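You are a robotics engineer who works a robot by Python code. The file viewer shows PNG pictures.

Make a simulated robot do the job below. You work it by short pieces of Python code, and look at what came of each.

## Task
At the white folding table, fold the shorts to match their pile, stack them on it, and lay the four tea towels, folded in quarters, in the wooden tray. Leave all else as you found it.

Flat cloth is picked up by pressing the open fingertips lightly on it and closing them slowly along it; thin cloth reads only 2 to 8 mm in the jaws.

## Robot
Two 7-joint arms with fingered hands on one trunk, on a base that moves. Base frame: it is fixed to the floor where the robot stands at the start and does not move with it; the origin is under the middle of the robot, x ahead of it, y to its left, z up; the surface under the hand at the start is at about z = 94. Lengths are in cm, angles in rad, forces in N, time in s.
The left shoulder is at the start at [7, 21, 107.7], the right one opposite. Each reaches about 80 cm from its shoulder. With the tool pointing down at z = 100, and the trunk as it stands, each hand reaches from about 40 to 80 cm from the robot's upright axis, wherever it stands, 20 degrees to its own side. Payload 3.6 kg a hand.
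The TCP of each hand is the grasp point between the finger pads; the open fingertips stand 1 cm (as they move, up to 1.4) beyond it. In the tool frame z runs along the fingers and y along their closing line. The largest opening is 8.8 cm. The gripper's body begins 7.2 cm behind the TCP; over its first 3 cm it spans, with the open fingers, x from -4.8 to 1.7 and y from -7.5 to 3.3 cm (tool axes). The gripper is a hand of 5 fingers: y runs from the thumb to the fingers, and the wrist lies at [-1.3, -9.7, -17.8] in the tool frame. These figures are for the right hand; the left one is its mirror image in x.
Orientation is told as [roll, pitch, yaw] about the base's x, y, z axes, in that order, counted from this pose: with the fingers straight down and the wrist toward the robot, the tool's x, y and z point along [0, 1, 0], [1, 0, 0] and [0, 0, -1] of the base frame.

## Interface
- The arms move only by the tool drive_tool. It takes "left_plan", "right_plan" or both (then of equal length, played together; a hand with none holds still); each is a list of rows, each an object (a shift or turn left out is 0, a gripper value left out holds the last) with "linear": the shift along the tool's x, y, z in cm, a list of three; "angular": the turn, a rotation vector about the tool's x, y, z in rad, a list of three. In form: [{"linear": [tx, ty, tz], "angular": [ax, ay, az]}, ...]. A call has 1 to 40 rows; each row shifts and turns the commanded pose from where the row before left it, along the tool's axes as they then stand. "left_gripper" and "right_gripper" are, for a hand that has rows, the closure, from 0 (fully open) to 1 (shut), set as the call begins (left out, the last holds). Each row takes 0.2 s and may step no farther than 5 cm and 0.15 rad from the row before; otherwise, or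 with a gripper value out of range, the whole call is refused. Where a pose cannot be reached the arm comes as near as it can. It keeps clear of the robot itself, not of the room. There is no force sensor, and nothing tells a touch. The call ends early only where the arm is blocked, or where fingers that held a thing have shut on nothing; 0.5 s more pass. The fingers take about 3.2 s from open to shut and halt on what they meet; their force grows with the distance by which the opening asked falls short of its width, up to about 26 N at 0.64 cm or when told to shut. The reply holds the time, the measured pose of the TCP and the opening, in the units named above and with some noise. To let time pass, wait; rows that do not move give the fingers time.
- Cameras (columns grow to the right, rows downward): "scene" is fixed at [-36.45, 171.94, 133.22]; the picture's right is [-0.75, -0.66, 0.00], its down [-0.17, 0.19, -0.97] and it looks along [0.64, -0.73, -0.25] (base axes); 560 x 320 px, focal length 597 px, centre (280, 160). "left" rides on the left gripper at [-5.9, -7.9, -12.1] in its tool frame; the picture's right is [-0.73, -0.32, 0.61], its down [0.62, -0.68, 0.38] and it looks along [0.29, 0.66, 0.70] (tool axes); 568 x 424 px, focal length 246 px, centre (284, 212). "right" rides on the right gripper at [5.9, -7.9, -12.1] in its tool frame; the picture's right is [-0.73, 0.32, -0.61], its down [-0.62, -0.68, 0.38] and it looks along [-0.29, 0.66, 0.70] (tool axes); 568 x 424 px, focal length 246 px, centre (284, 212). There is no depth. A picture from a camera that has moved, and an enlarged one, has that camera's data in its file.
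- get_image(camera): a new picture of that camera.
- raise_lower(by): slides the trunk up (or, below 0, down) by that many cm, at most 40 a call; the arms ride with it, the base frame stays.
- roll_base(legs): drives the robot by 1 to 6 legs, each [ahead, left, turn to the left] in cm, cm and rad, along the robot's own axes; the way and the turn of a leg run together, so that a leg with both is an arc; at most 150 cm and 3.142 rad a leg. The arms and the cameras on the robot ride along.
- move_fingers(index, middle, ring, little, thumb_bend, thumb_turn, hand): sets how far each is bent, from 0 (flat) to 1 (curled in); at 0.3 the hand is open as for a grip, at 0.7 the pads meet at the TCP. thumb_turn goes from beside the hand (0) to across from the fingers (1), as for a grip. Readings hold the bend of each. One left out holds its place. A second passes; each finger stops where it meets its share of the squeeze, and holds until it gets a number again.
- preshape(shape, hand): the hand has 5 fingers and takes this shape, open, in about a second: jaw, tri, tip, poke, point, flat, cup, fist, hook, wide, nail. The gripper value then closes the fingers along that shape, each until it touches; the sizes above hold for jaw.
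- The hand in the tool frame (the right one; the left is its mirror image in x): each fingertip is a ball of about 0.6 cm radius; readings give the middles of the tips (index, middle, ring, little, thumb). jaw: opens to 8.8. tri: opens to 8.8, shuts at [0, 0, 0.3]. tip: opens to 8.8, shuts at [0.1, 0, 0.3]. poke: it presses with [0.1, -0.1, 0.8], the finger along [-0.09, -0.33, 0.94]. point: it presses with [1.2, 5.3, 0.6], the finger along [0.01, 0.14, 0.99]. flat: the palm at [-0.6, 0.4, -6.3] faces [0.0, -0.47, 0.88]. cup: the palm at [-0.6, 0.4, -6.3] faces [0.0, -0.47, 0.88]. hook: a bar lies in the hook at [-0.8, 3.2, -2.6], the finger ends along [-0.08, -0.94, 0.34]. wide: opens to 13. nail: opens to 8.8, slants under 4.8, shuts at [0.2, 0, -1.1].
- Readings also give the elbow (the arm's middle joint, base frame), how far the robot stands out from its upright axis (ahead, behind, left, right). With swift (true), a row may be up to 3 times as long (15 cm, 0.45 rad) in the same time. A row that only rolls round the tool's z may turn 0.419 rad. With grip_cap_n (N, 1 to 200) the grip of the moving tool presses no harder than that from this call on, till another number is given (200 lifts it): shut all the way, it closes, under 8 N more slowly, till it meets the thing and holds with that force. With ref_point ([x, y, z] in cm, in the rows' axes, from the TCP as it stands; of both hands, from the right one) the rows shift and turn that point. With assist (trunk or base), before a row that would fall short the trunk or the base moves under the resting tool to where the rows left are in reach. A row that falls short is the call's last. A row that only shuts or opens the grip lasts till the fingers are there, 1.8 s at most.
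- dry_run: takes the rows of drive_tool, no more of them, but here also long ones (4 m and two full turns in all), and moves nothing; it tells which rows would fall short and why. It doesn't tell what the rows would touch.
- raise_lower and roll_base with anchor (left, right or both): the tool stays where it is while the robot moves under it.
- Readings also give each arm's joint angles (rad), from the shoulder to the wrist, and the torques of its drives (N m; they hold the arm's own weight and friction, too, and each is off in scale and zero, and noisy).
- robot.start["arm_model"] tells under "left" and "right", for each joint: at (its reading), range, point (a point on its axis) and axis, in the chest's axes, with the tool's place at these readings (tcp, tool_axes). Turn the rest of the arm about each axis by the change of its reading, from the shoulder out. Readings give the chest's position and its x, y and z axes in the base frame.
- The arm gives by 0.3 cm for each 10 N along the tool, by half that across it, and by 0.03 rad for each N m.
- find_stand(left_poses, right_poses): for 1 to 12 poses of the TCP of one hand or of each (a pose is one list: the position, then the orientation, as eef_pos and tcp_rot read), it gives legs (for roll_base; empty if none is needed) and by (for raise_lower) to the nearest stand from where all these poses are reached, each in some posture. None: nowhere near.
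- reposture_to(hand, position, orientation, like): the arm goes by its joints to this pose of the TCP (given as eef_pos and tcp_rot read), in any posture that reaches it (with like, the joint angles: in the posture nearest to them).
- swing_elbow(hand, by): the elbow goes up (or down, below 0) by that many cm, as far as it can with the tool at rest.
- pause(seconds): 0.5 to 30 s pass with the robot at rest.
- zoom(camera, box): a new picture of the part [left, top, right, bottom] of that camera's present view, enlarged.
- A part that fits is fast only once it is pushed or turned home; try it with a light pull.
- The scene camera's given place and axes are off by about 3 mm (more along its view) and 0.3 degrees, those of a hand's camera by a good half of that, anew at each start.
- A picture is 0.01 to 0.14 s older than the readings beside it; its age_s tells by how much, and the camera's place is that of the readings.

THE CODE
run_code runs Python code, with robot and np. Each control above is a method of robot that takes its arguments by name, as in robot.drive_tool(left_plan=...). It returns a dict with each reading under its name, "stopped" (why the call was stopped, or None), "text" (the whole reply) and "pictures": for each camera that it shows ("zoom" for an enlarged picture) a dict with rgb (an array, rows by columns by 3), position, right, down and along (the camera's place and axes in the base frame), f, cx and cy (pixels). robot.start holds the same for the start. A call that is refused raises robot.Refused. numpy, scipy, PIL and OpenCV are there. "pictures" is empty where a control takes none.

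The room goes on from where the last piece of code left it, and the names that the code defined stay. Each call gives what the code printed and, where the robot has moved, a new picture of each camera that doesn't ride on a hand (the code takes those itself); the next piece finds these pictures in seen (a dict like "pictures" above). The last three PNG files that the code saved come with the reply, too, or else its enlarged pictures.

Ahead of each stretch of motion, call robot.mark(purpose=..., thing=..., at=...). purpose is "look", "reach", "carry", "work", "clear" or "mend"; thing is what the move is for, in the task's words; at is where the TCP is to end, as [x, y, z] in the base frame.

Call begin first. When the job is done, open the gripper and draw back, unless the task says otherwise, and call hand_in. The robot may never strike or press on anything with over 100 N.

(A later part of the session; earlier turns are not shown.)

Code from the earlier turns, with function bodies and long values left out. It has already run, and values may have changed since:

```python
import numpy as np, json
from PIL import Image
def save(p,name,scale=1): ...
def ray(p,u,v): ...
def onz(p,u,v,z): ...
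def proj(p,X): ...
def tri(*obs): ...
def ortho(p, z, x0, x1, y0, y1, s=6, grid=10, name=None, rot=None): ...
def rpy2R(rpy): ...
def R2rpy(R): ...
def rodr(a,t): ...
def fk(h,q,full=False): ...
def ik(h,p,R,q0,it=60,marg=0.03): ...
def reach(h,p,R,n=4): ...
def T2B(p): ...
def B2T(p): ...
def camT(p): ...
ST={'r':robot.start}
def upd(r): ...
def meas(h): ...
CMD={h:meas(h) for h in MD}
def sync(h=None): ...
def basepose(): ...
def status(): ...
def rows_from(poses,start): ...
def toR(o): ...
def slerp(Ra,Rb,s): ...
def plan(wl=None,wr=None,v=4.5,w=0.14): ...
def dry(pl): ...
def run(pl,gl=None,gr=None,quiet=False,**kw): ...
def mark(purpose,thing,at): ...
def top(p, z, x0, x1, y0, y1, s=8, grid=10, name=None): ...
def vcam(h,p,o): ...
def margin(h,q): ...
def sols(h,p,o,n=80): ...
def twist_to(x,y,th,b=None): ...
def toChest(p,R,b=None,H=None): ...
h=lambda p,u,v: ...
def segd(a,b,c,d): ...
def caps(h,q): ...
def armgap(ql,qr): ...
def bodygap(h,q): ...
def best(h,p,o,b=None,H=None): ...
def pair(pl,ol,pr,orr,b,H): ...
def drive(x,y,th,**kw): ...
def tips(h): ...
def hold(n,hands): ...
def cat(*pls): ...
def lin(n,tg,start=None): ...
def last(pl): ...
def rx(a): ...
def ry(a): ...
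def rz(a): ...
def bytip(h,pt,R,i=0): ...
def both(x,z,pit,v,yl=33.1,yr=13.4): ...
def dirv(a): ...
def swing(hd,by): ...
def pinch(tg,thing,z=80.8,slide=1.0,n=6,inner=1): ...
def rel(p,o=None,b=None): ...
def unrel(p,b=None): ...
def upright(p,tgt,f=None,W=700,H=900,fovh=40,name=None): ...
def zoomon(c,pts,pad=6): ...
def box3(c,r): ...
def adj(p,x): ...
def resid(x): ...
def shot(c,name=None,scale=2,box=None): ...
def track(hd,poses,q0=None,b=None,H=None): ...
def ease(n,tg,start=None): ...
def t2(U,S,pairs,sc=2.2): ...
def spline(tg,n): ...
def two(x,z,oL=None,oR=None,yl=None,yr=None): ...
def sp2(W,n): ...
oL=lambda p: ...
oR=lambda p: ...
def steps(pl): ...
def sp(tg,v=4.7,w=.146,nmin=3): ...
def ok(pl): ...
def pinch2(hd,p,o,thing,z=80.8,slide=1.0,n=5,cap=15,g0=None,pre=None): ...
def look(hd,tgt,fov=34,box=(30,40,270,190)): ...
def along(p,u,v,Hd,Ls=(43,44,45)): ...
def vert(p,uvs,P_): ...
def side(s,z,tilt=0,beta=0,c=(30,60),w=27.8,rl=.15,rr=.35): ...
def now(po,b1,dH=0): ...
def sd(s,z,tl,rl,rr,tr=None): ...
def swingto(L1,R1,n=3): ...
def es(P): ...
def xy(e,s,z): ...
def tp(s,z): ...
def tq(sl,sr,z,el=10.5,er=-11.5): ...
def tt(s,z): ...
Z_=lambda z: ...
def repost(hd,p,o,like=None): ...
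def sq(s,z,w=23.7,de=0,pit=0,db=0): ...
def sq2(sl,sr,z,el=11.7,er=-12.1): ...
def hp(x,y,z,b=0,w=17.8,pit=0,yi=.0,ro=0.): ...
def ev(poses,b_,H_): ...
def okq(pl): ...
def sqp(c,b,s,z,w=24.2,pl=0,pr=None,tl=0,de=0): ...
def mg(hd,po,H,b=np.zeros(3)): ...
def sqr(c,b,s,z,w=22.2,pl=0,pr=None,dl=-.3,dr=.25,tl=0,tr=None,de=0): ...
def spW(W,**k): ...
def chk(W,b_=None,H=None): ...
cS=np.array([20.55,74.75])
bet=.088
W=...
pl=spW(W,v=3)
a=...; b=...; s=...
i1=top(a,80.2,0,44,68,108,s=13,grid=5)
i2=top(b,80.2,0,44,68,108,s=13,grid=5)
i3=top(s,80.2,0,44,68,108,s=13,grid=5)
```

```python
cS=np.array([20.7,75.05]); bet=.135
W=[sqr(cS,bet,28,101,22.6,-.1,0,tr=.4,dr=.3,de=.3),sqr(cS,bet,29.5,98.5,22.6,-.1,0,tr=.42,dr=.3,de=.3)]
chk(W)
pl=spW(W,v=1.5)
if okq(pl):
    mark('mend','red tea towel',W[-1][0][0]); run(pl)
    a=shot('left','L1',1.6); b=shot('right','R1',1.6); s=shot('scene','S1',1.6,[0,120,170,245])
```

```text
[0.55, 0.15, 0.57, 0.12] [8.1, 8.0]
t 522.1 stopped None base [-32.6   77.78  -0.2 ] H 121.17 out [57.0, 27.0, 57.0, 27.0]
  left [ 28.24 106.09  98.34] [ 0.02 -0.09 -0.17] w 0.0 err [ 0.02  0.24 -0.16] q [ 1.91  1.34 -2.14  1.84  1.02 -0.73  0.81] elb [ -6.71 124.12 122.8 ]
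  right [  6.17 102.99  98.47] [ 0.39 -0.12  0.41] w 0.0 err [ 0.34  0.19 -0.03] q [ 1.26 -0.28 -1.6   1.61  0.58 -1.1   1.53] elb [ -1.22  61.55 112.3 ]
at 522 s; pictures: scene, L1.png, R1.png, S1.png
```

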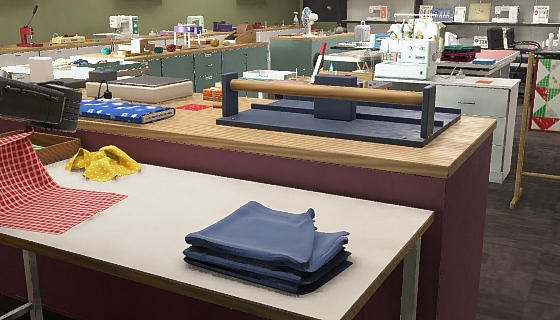

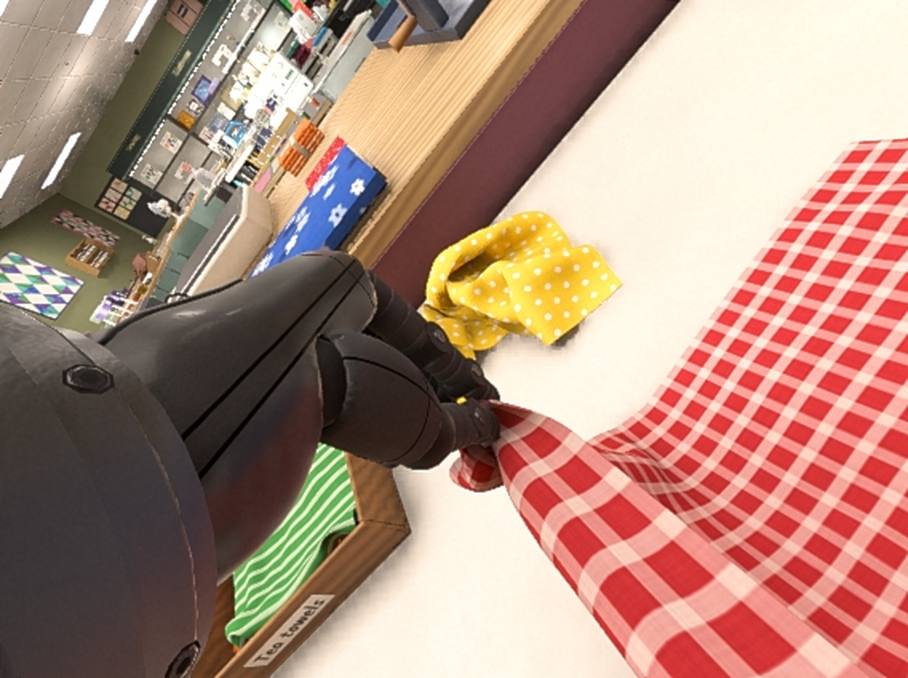

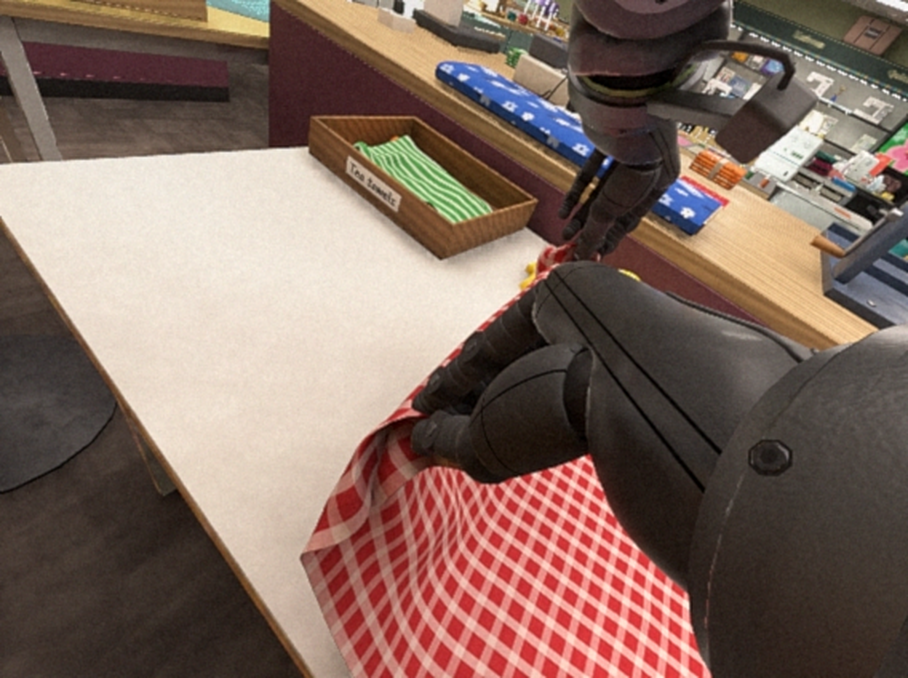

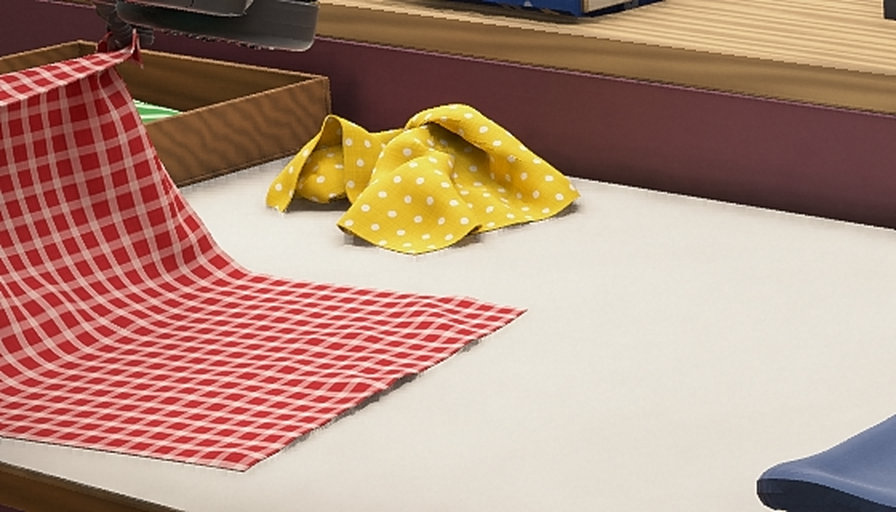

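```python
cn=onz(s,243/1.6,470/1.6,80.1); cf=onz(s,526/1.6,311/1.6,80.1); cf2=onz(a,852/1.6,143/1.6,80.1); print(cn,cf,cf2)
i1=top(a,80.2,0,44,68,108,s=13,grid=5); i2=top(b,80.2,0,44,68,108,s=13,grid=5); i3=top(s,80.2,0,44,68,108,s=13,grid=5)
Image.fromarray(np.hstack([i1,i2,i3])).save('T1.png')
```

```text
[ 5.82 72.76 80.1 ] [35.54 78.55 80.1 ] [35.89 78.32 80.1 ]
at 522 s; pictures: T1.png
```

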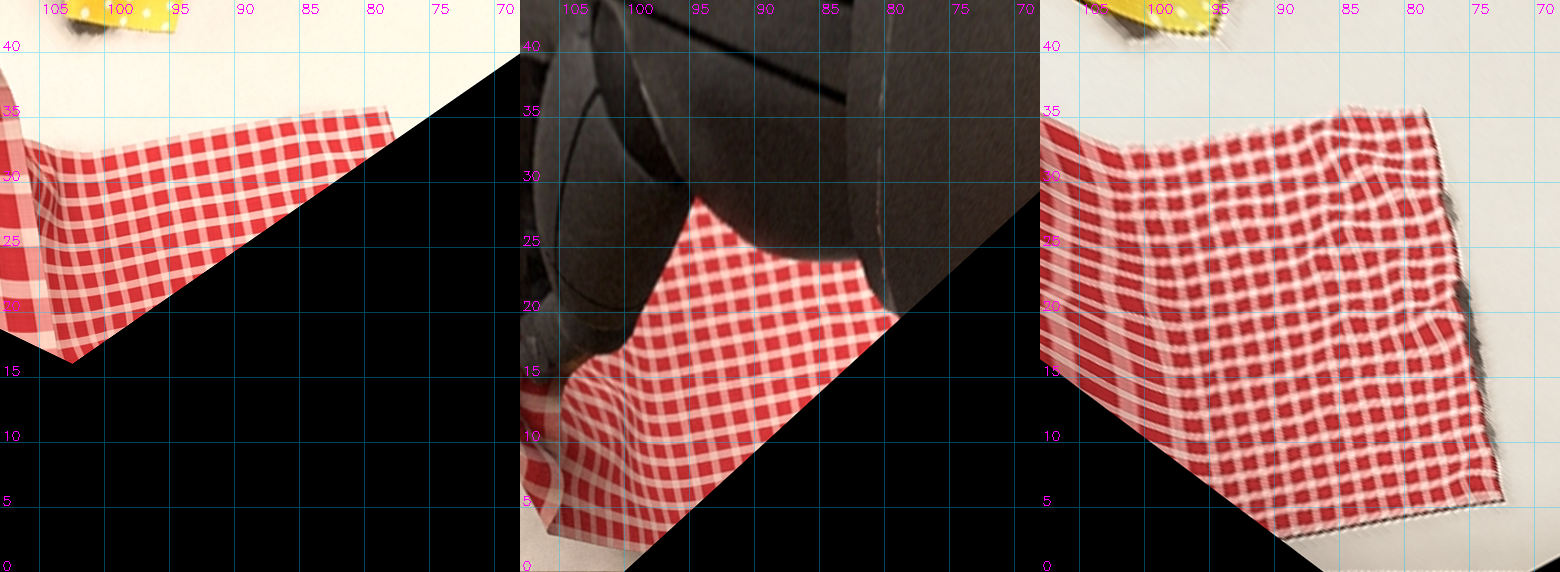

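```python
cS=np.array([20.65,75.4]); bet=.195
W=[sqr(cS,bet-.03,26,96.8,22.6,-.1,0,tr=.36,dr=.28,de=.9),sqr(cS,bet-.01,20,95.6,22.6,-.1,0,tr=.26,dr=.26,de=.4),sqr(cS,bet,13.5,92.5,22.6,-.05,0,tr=.16),sqr(cS,bet,7,88,22.6,-.02,0,tr=.06),sqr(cS,bet,2.3,84,22.6,0,0)]
chk(W)
pl=spW(W,v=2.2)
if okq(pl):
    mark('work','red tea towel',W[-1][0][0]); run(pl)
    a=shot('left','L1',1.6); b=shot('right','R1',1.6); s=shot('scene','S1',1.6,[0,140,150,245])
```

```text
[0.52, 0.2, 0.54, 0.33, 0.51, 0.38, 0.52, 0.4, 0.56, 0.44] [8.0, 7.6, 8.1, 8.4, 8.7]
t 527.7 stopped None base [-32.6   77.78  -0.2 ] H 121.22 out [66.0, 27.0, 41.0, 35.0]
  left [31.25 79.99 83.9 ] [-0.01  0.   -0.11] w 0.0 err [-0.04  0.15 -0.1 ] q [ 1.45  0.5  -2.03  1.39  0.78 -0.83  1.49] elb [  7.92 103.77 116.5 ]
  right [ 9.36 75.6  84.15] [-0.01  0.    0.45] w 0.0 err [0.24 0.13 0.15] q [ 1.2   0.35 -1.83  1.92  0.47 -1.07  1.25] elb [ -4.77  42.77 109.9 ]
at 528 s; pictures: scene, L1.png, R1.png, S1.png
```

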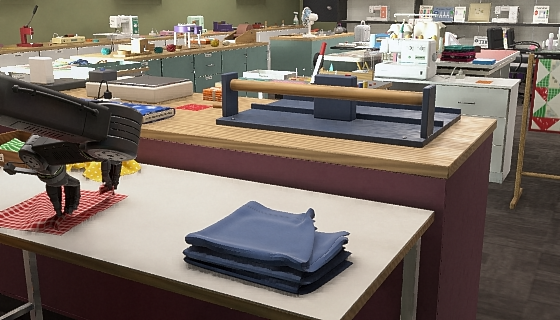

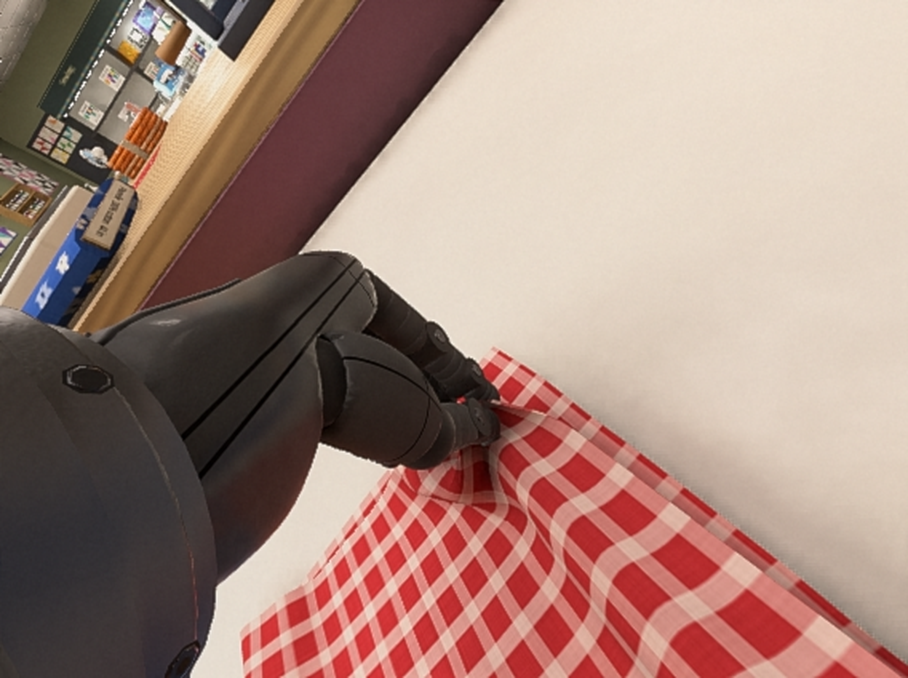

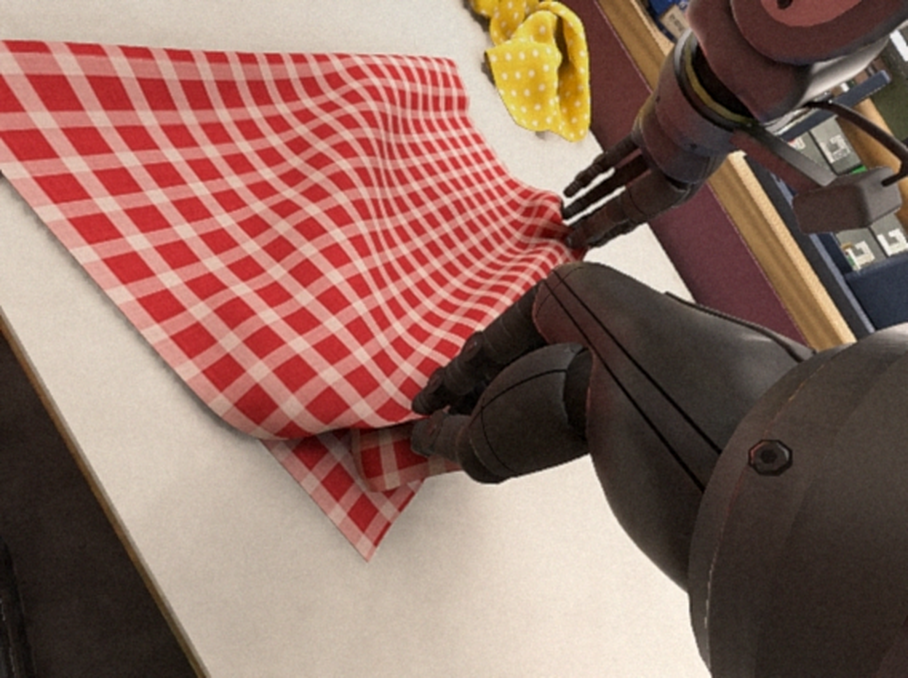

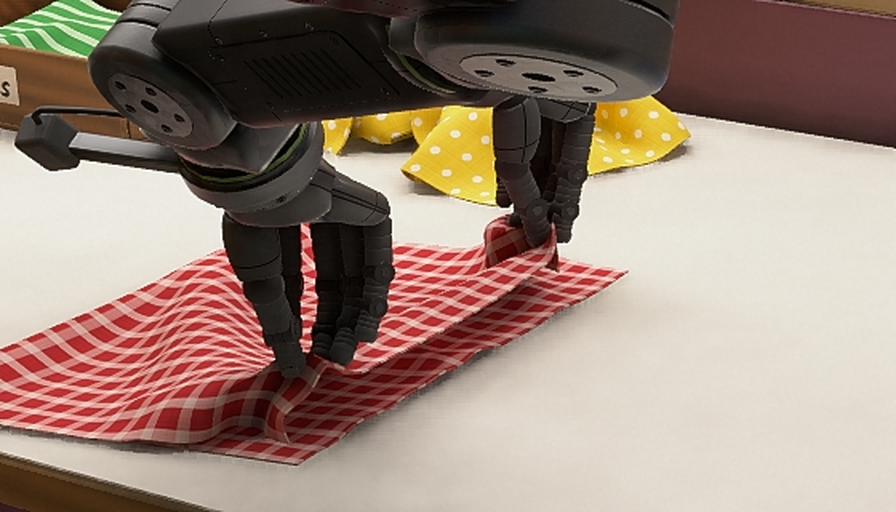

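```python
cn=onz(s,299/1.6,463/1.6,80.1); cf=onz(s,626/1.6,270/1.6,80.1); cf2=onz(a,497/1.6,347/1.6,80.1); cn2=onz(b,369/1.6,560/1.6,80.1); print(cn,cn2,cf,cf2,es(cn),es(cn2),es(cf),es(cf2))
for z in (82.5,83,83.5,84):
    print(z,[es(onz(a,u/1.6,v/1.6,z)).tolist() for u,v in ((560,424),(700,520),(850,640))],[es(onz(s,u/1.6,v/1.6,z)).tolist() for u,v in ((530,277),(450,322),(360,370))])
print(es(CMD['left'][0]),es(CMD['right'][0]))
```

```text
[ 5.97 72.25 80.1 ] [ 5.72 72.17 80.1 ] [35.93 78.91 80.1 ] [35.67 78.26 80.1 ] [-15.02  -0.25] [-15.27  -0.28] [15.67  0.49] [15.29 -0.1 ]
82.5 [[8.71, 0.55], [3.81, 0.02], [0.53, -0.04]] [[6.71, 0.85], [-1.03, 0.66], [-8.62, 0.69]]
83 [[8.46, 0.51], [3.75, -0.01], [0.58, -0.06]] [[5.41, -0.03], [-2.24, -0.23], [-9.76, -0.19]]
83.5 [[8.21, 0.46], [3.68, -0.04], [0.64, -0.09]] [[4.12, -0.92], [-3.46, -1.11], [-10.9, -1.08]]
84 [[7.96, 0.41], [3.61, -0.06], [0.69, -0.11]] [[2.82, -1.81], [-4.68, -2.0], [-12.04, -1.96]]
[11.3  2.3] [-11.3   2.3]
at 528 s; pictures: none, as the robot has not moved
```

```python
OL,OR=CMD['left'][1],CMD['right'][1]
def sq2(sl,sr,z,el=11.4,er=-11.5): return dict(left=(xy(el,sl,z),OL),right=(xy(er,sr,z),OR))
a=ease(3,sq2(2.1,2.1,81.8))
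mark('work','red tea towel',a['left'][-1][0])
if run(a,quiet=True):
    a=lin(6,sq2(1.9,1.9,82.0,12.4,-12.5)); a=cat(a,ease(4,sq2(2.5,2.5,89,12,-12),last(a)))
    mark('clear','red tea towel',a['left'][-1][0]); run(a,gl=.55,gr=.55)
    a=shot('left','L1',1.6); b=shot('right','R1',1.6); s=shot('scene','S1',1.6,[0,140,150,245])
```

```text
t 531.6 stopped None base [-32.6   77.78  -0.2 ] H 121.12 out [68.0, 27.0, 42.0, 36.0]
  left [31.93 80.43 88.93] [-0.    0.   -0.11] w 3.99 err [-0.    0.25 -0.07] q [ 1.56  0.54 -2.02  1.46  0.89 -0.87  1.43] elb [  7.99 105.08 119.6 ]
  right [ 8.4  75.69 88.99] [-0.    0.01  0.45] w 3.95 err [ 0.01  0.17 -0.01] q [ 1.3   0.37 -1.78  2.04  0.58 -1.16  1.26] elb [ -4.11  42.02 112.5 ]
at 532 s; pictures: scene, L1.png, R1.png, S1.png
```

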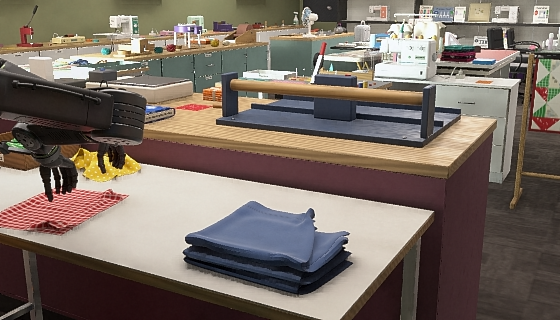

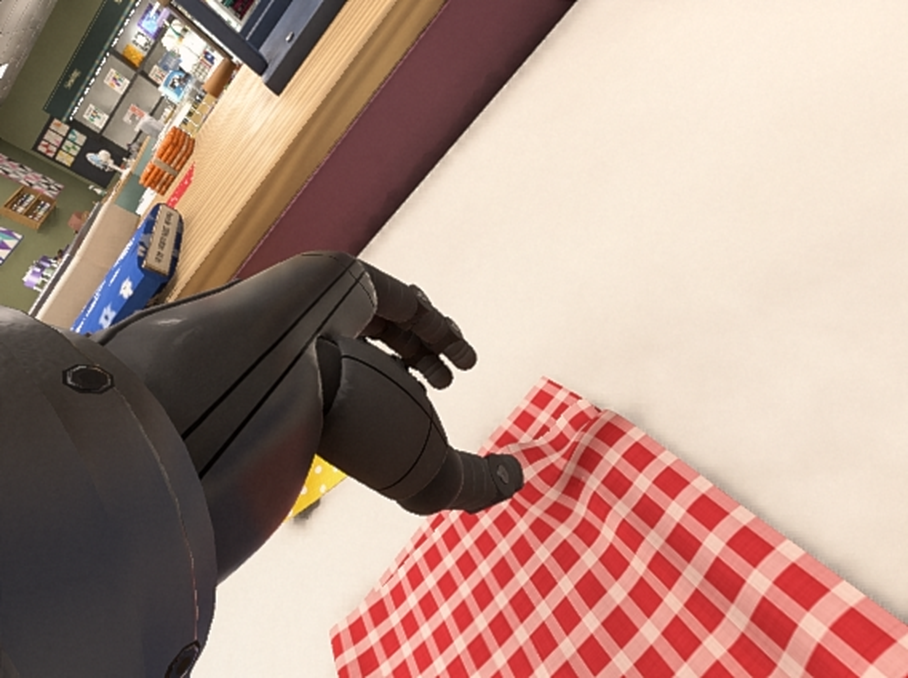

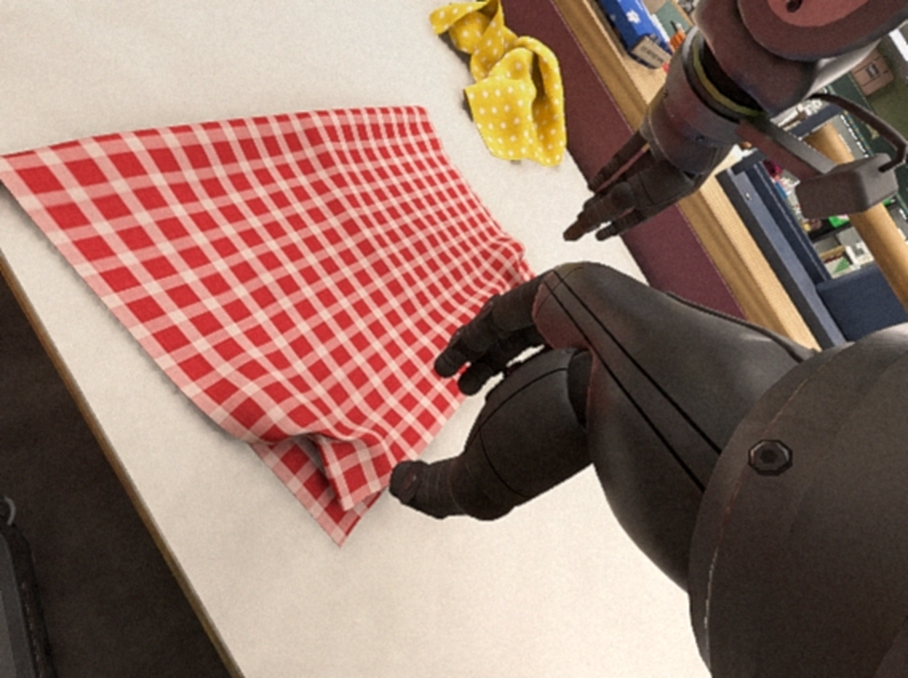

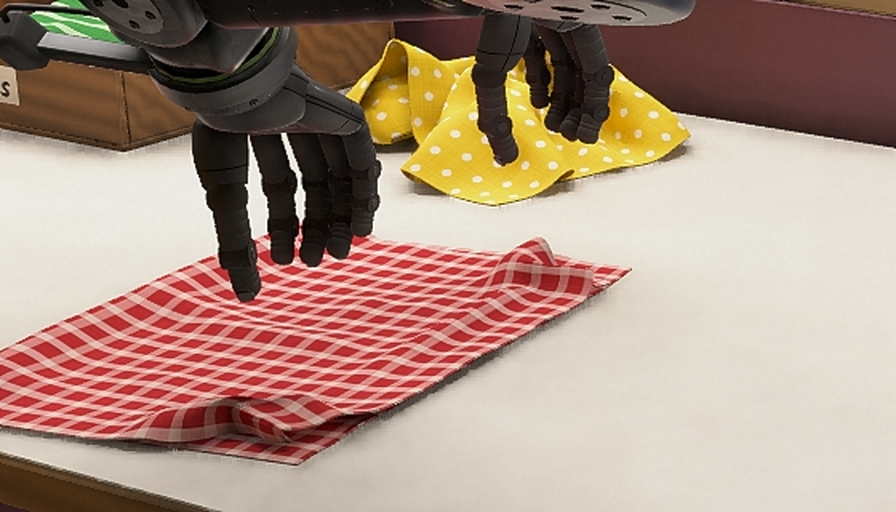

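```python
i1=top(a,80.3,-2,42,68,108,s=13,grid=5); i2=top(b,80.3,-2,42,68,108,s=13,grid=5); i3=top(s,80.3,-2,42,68,108,s=13,grid=5)
Image.fromarray(np.hstack([i1,i2,i3])).save('T1.png')
for nm,P in dict(farhem=onz(a,544/1.6,376/1.6,80.1),farcr=onz(a,333/1.6,626/1.6,80.5),farcrR=onz(b,424/1.6,106/1.6,80.8),nearhem=onz(b,340/1.6,547/1.6,80.1),nearcr=onz(b,-12/1.6,160/1.6,80.5),ns1=onz(b,100/1.6,300/1.6,80.3),ns2=onz(b,200/1.6,405/1.6,80.3),fs1=onz(a,400/1.6,550/1.6,80.2),cr=onz(b,200/1.6,122/1.6,80.8)).items(): print(nm,P,es(P))
```

```text
farhem [36.28 78.45 80.1 ] [15.92 -0.04]
farcr [32.69 99.59 80.5 ] [16.5 21.4]
farcrR [32.58 99.72 80.8 ] [16.42 21.54]
nearhem [ 5.65 72.12 80.1 ] [-15.35  -0.31]
nearcr [ 1.23 94.46 80.5 ] [-15.36  22.46]
ns1 [ 2.19 87.41 80.3 ] [-15.78  15.36]
ns2 [ 3.47 81.41 80.3 ] [-15.69   9.22]
fs1 [33.79 92.75 80.2 ] [16.26 14.47]
cr [10.48 96.59 80.8 ] [-5.87 22.76]
at 532 s; pictures: T1.png
```

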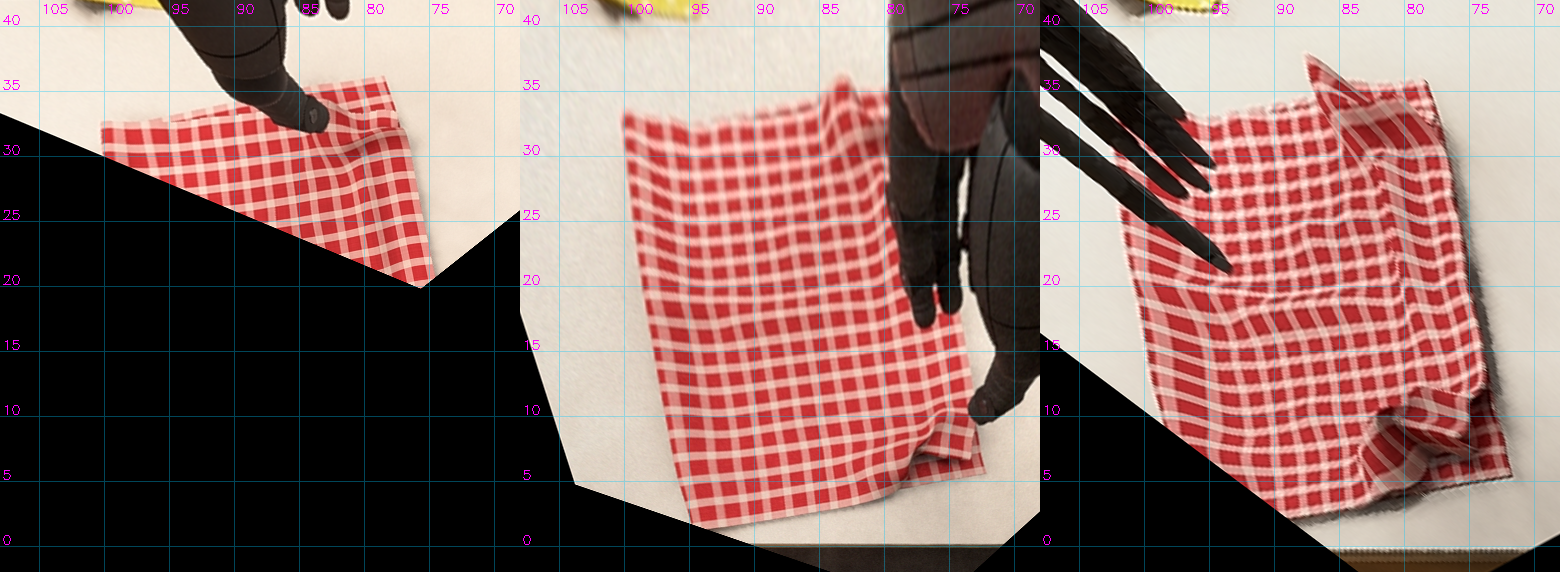

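```python
mM=xy(.1,11.3,0); wG=16.8
Lh,Rh=hp(mM[0],mM[1],82.8,bet,wG,yi=.04); L2_,R2_=hp(mM[0],mM[1],80.8,bet,wG,yi=.04)
chk([(Lh,Rh),(L2_,R2_),hp(mM[0]+4,mM[1],98,bet-.1,wG,-.15,yi=.04)])
a=sp(dict(left=[([25,91,89],slerp(CMD['left'][1],Lh[1],.6)),Lh],right=[([14.5,76,88.5],slerp(CMD['right'][1],Rh[1],.5)),Rh]),v=3.5,nmin=7)
a=cat(a,lin(3,dict(left=L2_,right=R2_),last(a)))
print(min(np.linalg.norm(l[0]-r[0]) for l,r in zip(a['left'],a['right'])))
print(okq(a))
```

```text
[0.27, 0.46, 0.29, 0.45, 0.25, 0.41] [7.9, 7.9, 8.0]
16.638439380507357
True
at 532 s; pictures: scene
```

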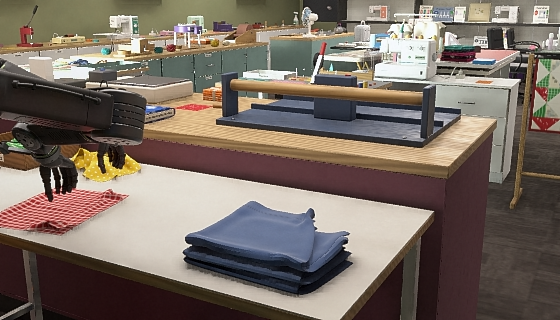

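```python
mark('reach','red tea towel',R2_[0]); run(a,gl=.38,gr=.38)
print([es(t).tolist() for t in tips('left')],[es(t).tolist() for t in tips('right')],tips('left')[:,2],tips('right')[:,2])
a=shot('left','L1',1.6); b=shot('right','R1',1.6); s=shot('scene','S1',1.6,[0,140,150,245])
```

```text
t 534.6 stopped None base [-32.6   77.78  -0.2 ] H 121.16 out [58.0, 27.0, 53.0, 27.0]
  left [16.95 94.95 81.07] [-0.01 -0.    0.15] w 5.32 err [0.01 0.21 0.27] q [ 1.38  0.99 -2.15  2.03  0.34 -1.11  1.96] elb [  0.78 117.59 116.1 ]
  right [20.24 78.52 81.1 ] [ 0.   -0.    0.23] w 5.46 err [0.05 0.25 0.3 ] q [ 1.16  0.08 -1.76  1.35  0.56 -0.96  1.22] elb [ -2.72  50.82 108.2 ]
[[3.4, 19.28], [3.53, 20.62], [3.53, 22.07], [3.86, 23.23], [-3.29, 20.04]] [[3.62, 3.76], [3.49, 2.33], [3.71, 0.94], [3.83, -0.29], [-3.23, 3.03]] [80.74 80.78 80.93 82.07 80.85] [80.86 80.73 81.07 82.08 80.78]
at 535 s; pictures: scene, L1.png, R1.png, S1.png
```

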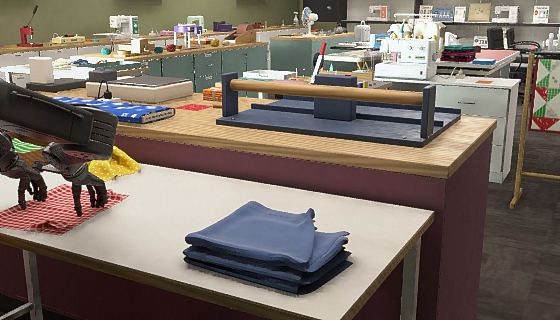

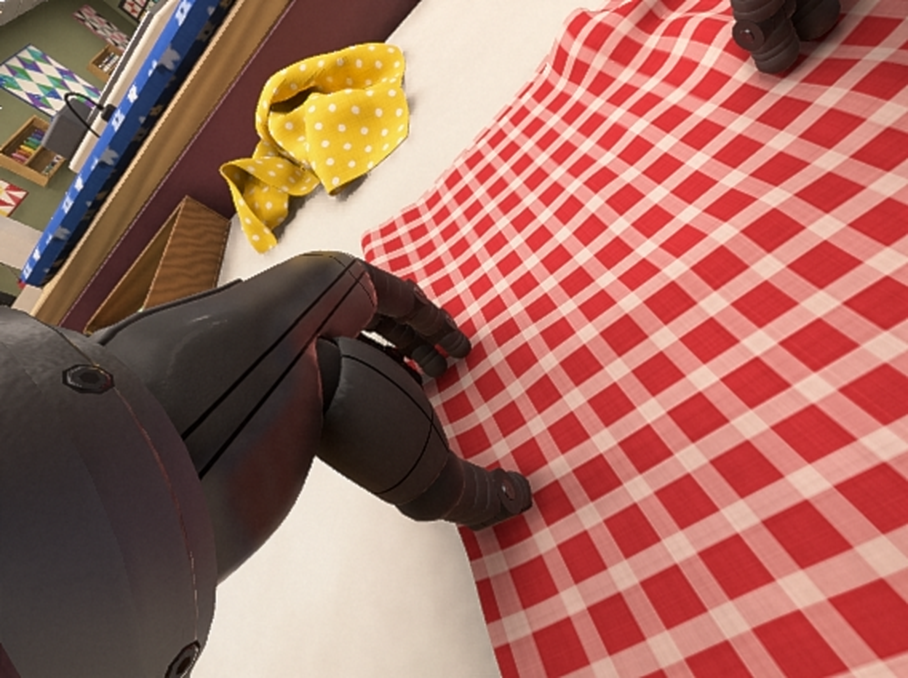

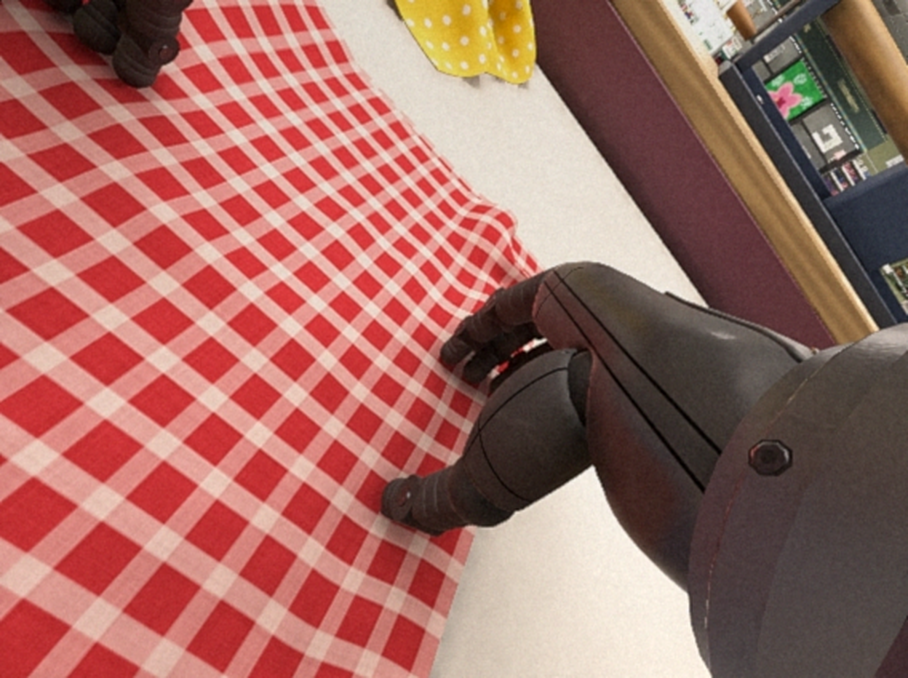

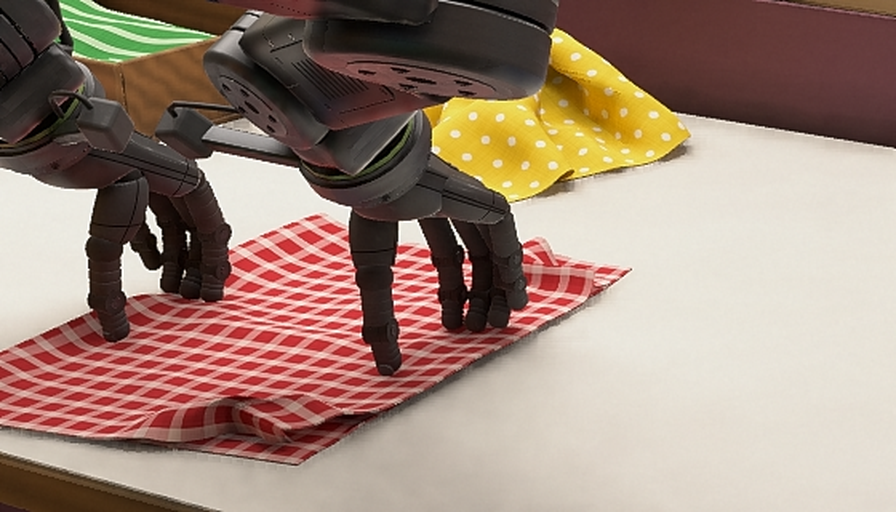

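```python
mark('work','red tea towel',CMD['right'][0]); run(hold(12,['left','right']),gl=1,gr=1,grip_cap_n=200,quiet=True)
print(ST['r']['left_fingertips'],ST['r']['right_fingertips'])
mark('carry','red tea towel',CMD['right'][0]+[0,0,7]); run(ease(5,{k:(CMD[k][0]+[0,0,7],None) for k in ('left','right')}))
a=shot('left','L1',1.6); b=shot('right','R1',1.6); s=shot('scene','S1',1.6,[0,140,150,245])
```

```text
[[-0.51, 0.14, 0.32], [0.91, -0.07, 0.31], [2.39, -0.11, 0.08], [3.51, 0.15, -0.98], [0.0, -1.26, 0.32]] [[0.51, 0.2, 0.3], [-0.86, 0.18, 0.34], [-2.35, -0.44, -0.07], [-3.56, 2.52, -1.03], [-0.14, -0.99, 0.22]]
t 541.9 stopped None base [-32.6   77.78  -0.2 ] H 121.21 out [57.0, 27.0, 54.0, 28.0]
  left [16.96 95.   87.7 ] [-0.    0.    0.15] w 0.0 err [ 0.03  0.26 -0.1 ] q [ 1.55  1.09 -2.13  2.19  0.5  -1.19  1.84] elb [ -0.55 119.52 119.4 ]
  right [20.18 78.53 87.79] [-0.    0.    0.23] w 0.0 err [-0.01  0.27 -0.01] q [ 1.28  0.13 -1.71  1.5   0.68 -1.08  1.21] elb [ -1.53  49.24 112.  ]
at 542 s; pictures: scene, L1.png, R1.png, S1.png
```

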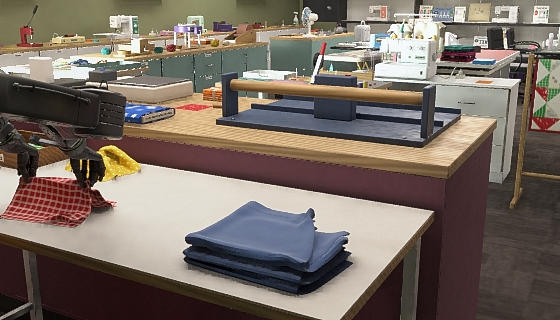

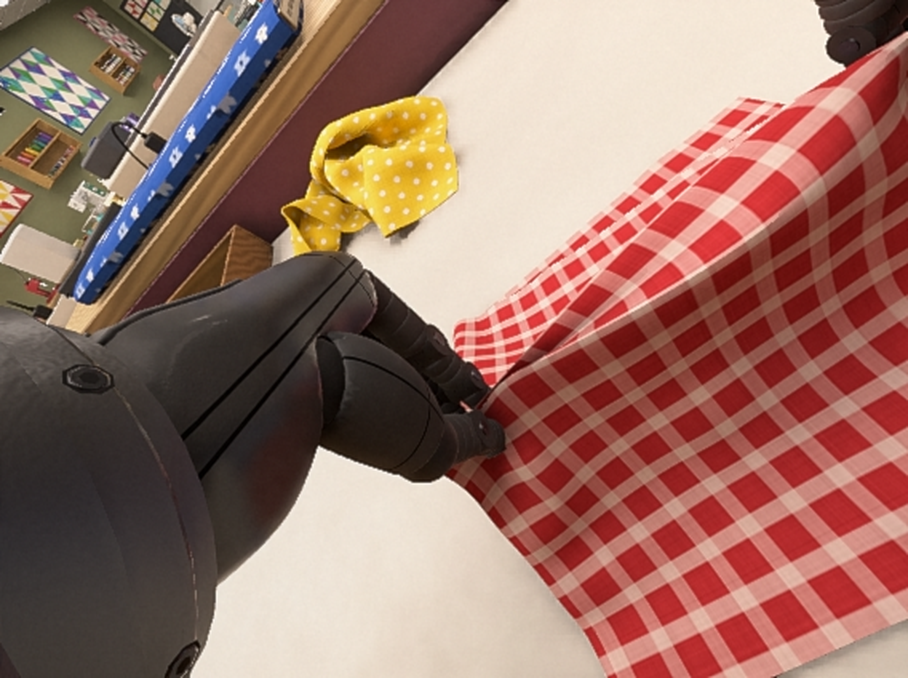

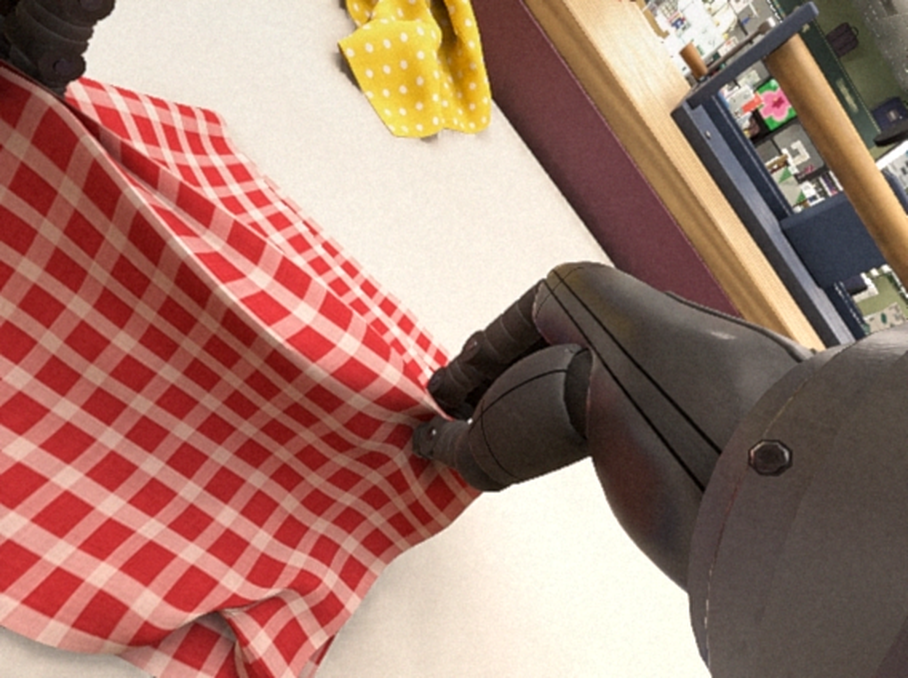

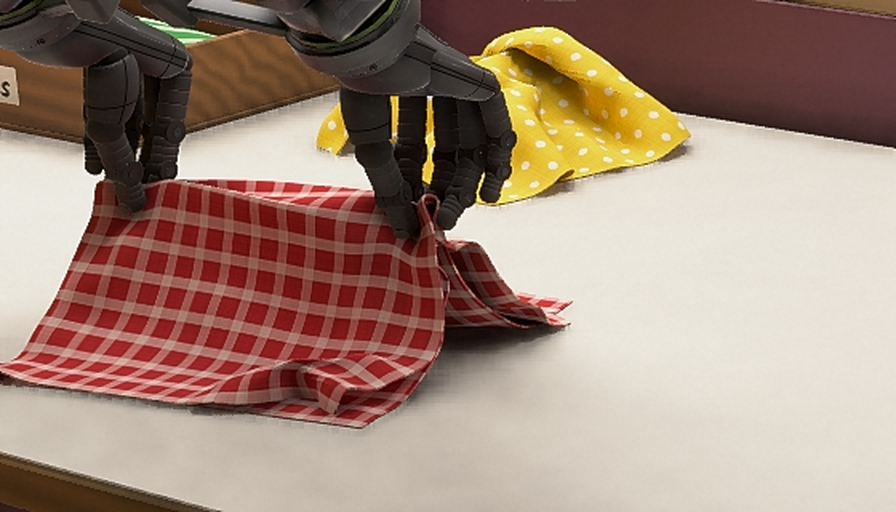

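```python
b0=basepose(); m=rel([57,14,106])
W=[hp(21,85,97,.1,wG,pit=-.1,yi=.04),hp(m[0],m[1],106,b0[2]+.05,wG+.2,pit=-.33,yi=.04)]
chk(W)
pl=spW(W,v=3.2)
if okq(pl):
    mark('carry','red tea towel',[58,150,100])
    if run(pl):
        robot.pause(seconds=.5)
        a=shot('left','L1',1.6); b=shot('right','R1',1.6); s=shot('scene','S1',1.6,[20,70,170,190])
```

```text
[0.21, 0.42, 0.41, 0.16] [7.9, 8.3]
t 544.5 stopped None base [-32.6   77.78  -0.2 ] H 121.18 out [61.0, 27.0, 54.0, 31.0]
  left [ 27.39  88.79 105.93] [-0.   -0.33 -0.19] w 0.0 err [ 0.06  0.28 -0.07] q [ 1.87  1.05 -1.98  2.1   0.64 -1.01  1.42] elb [ -0.01 118.68 125.3 ]
  right [ 24.83  72.05 105.98] [-0.   -0.33 -0.11] w 0.0 err [ 0.07  0.35 -0.02] q [ 1.75  0.23 -1.81  1.75  0.7  -1.3   1.66] elb [ -1.42  45.94 125.8 ]
at 546 s; pictures: scene, L1.png, R1.png, S1.png
```

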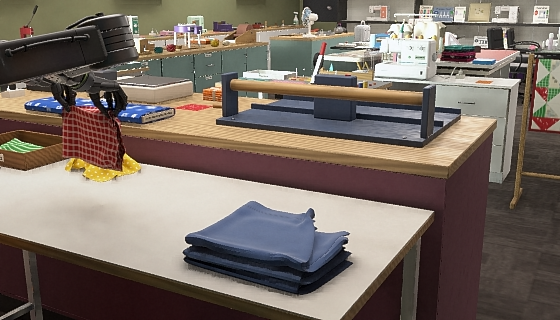

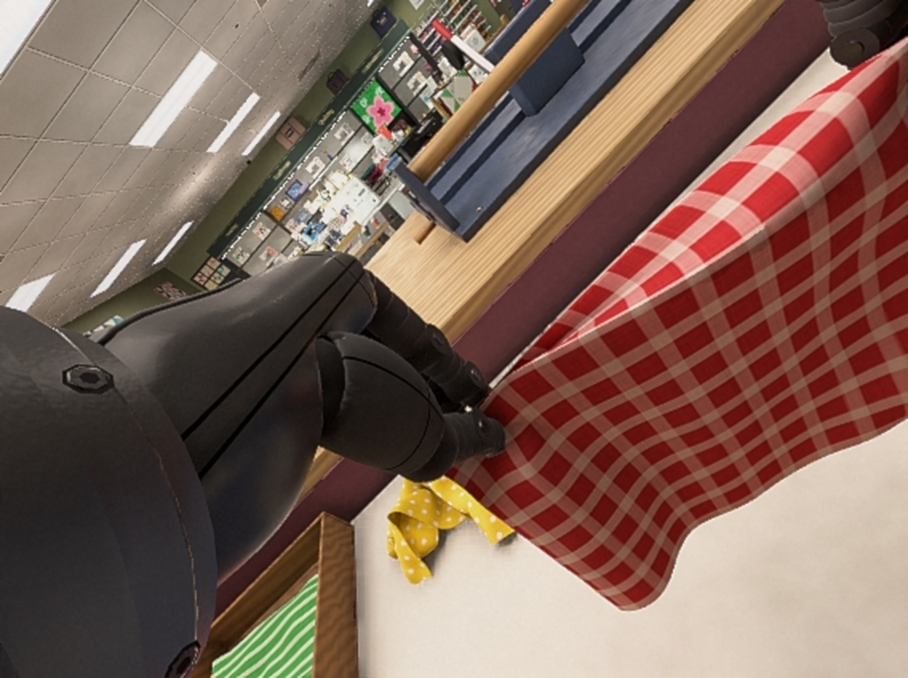

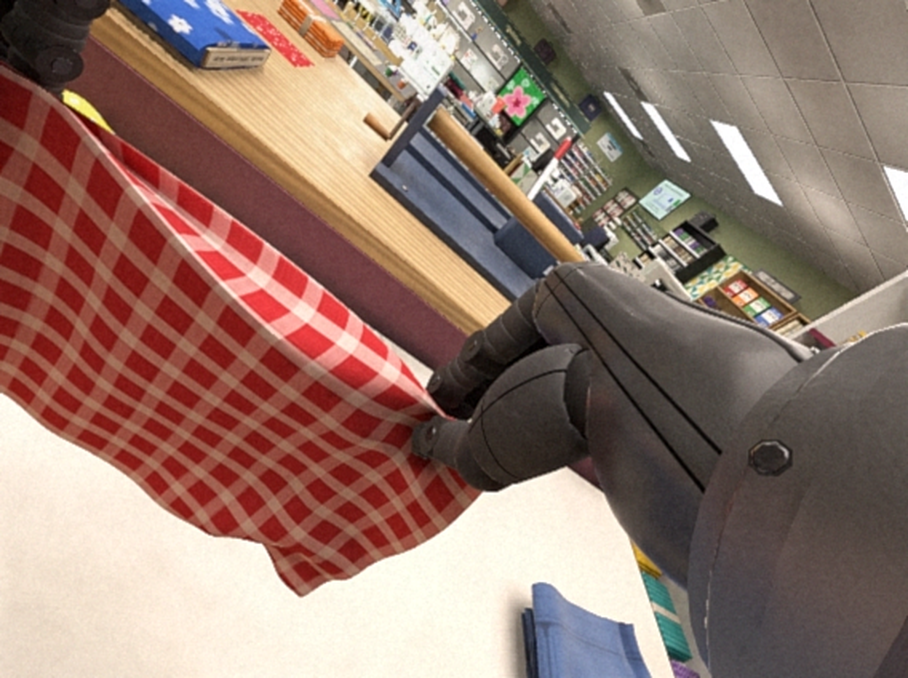

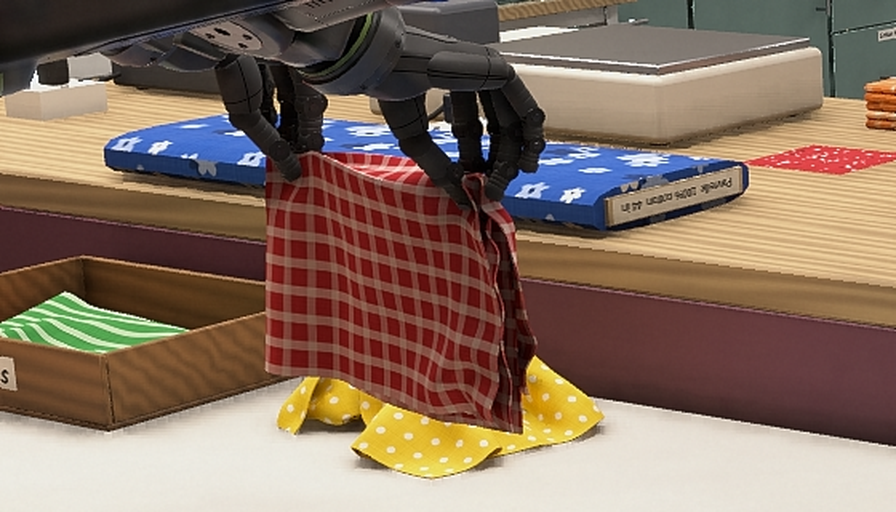

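```python
mark('carry','red tea towel',[58,150,101])
drive(-14,122,.08)
a=shot('left','L1',1.6); b=shot('right','R1',1.6)
i1=top(a,82.5,35,66,120,162,s=14,grid=5); i2=top(b,82.5,35,66,120,162,s=14,grid=5)
Image.fromarray(np.hstack([i1,i2])).save('T1.png')
```

```text
t 549.3 stopped None base [-14.49 122.89   0.08] H 121.18 out [60.0, 27.0, 53.0, 31.0]
  left [ 40.45 149.56 106.  ] [-0.   -0.33  0.09] w 0.0 err [0. 0. 0.] q [ 1.87  1.05 -1.98  2.1   0.64 -1.01  1.43] elb [  5.89 171.02 125.3 ]
  right [ 42.63 132.76 106.02] [-0.   -0.33  0.17] w 0.0 err [0. 0. 0.] q [ 1.75  0.23 -1.81  1.75  0.7  -1.3   1.66] elb [ 24.62 100.57 125.8 ]
at 550 s; pictures: scene, L1.png, R1.png, T1.png
```

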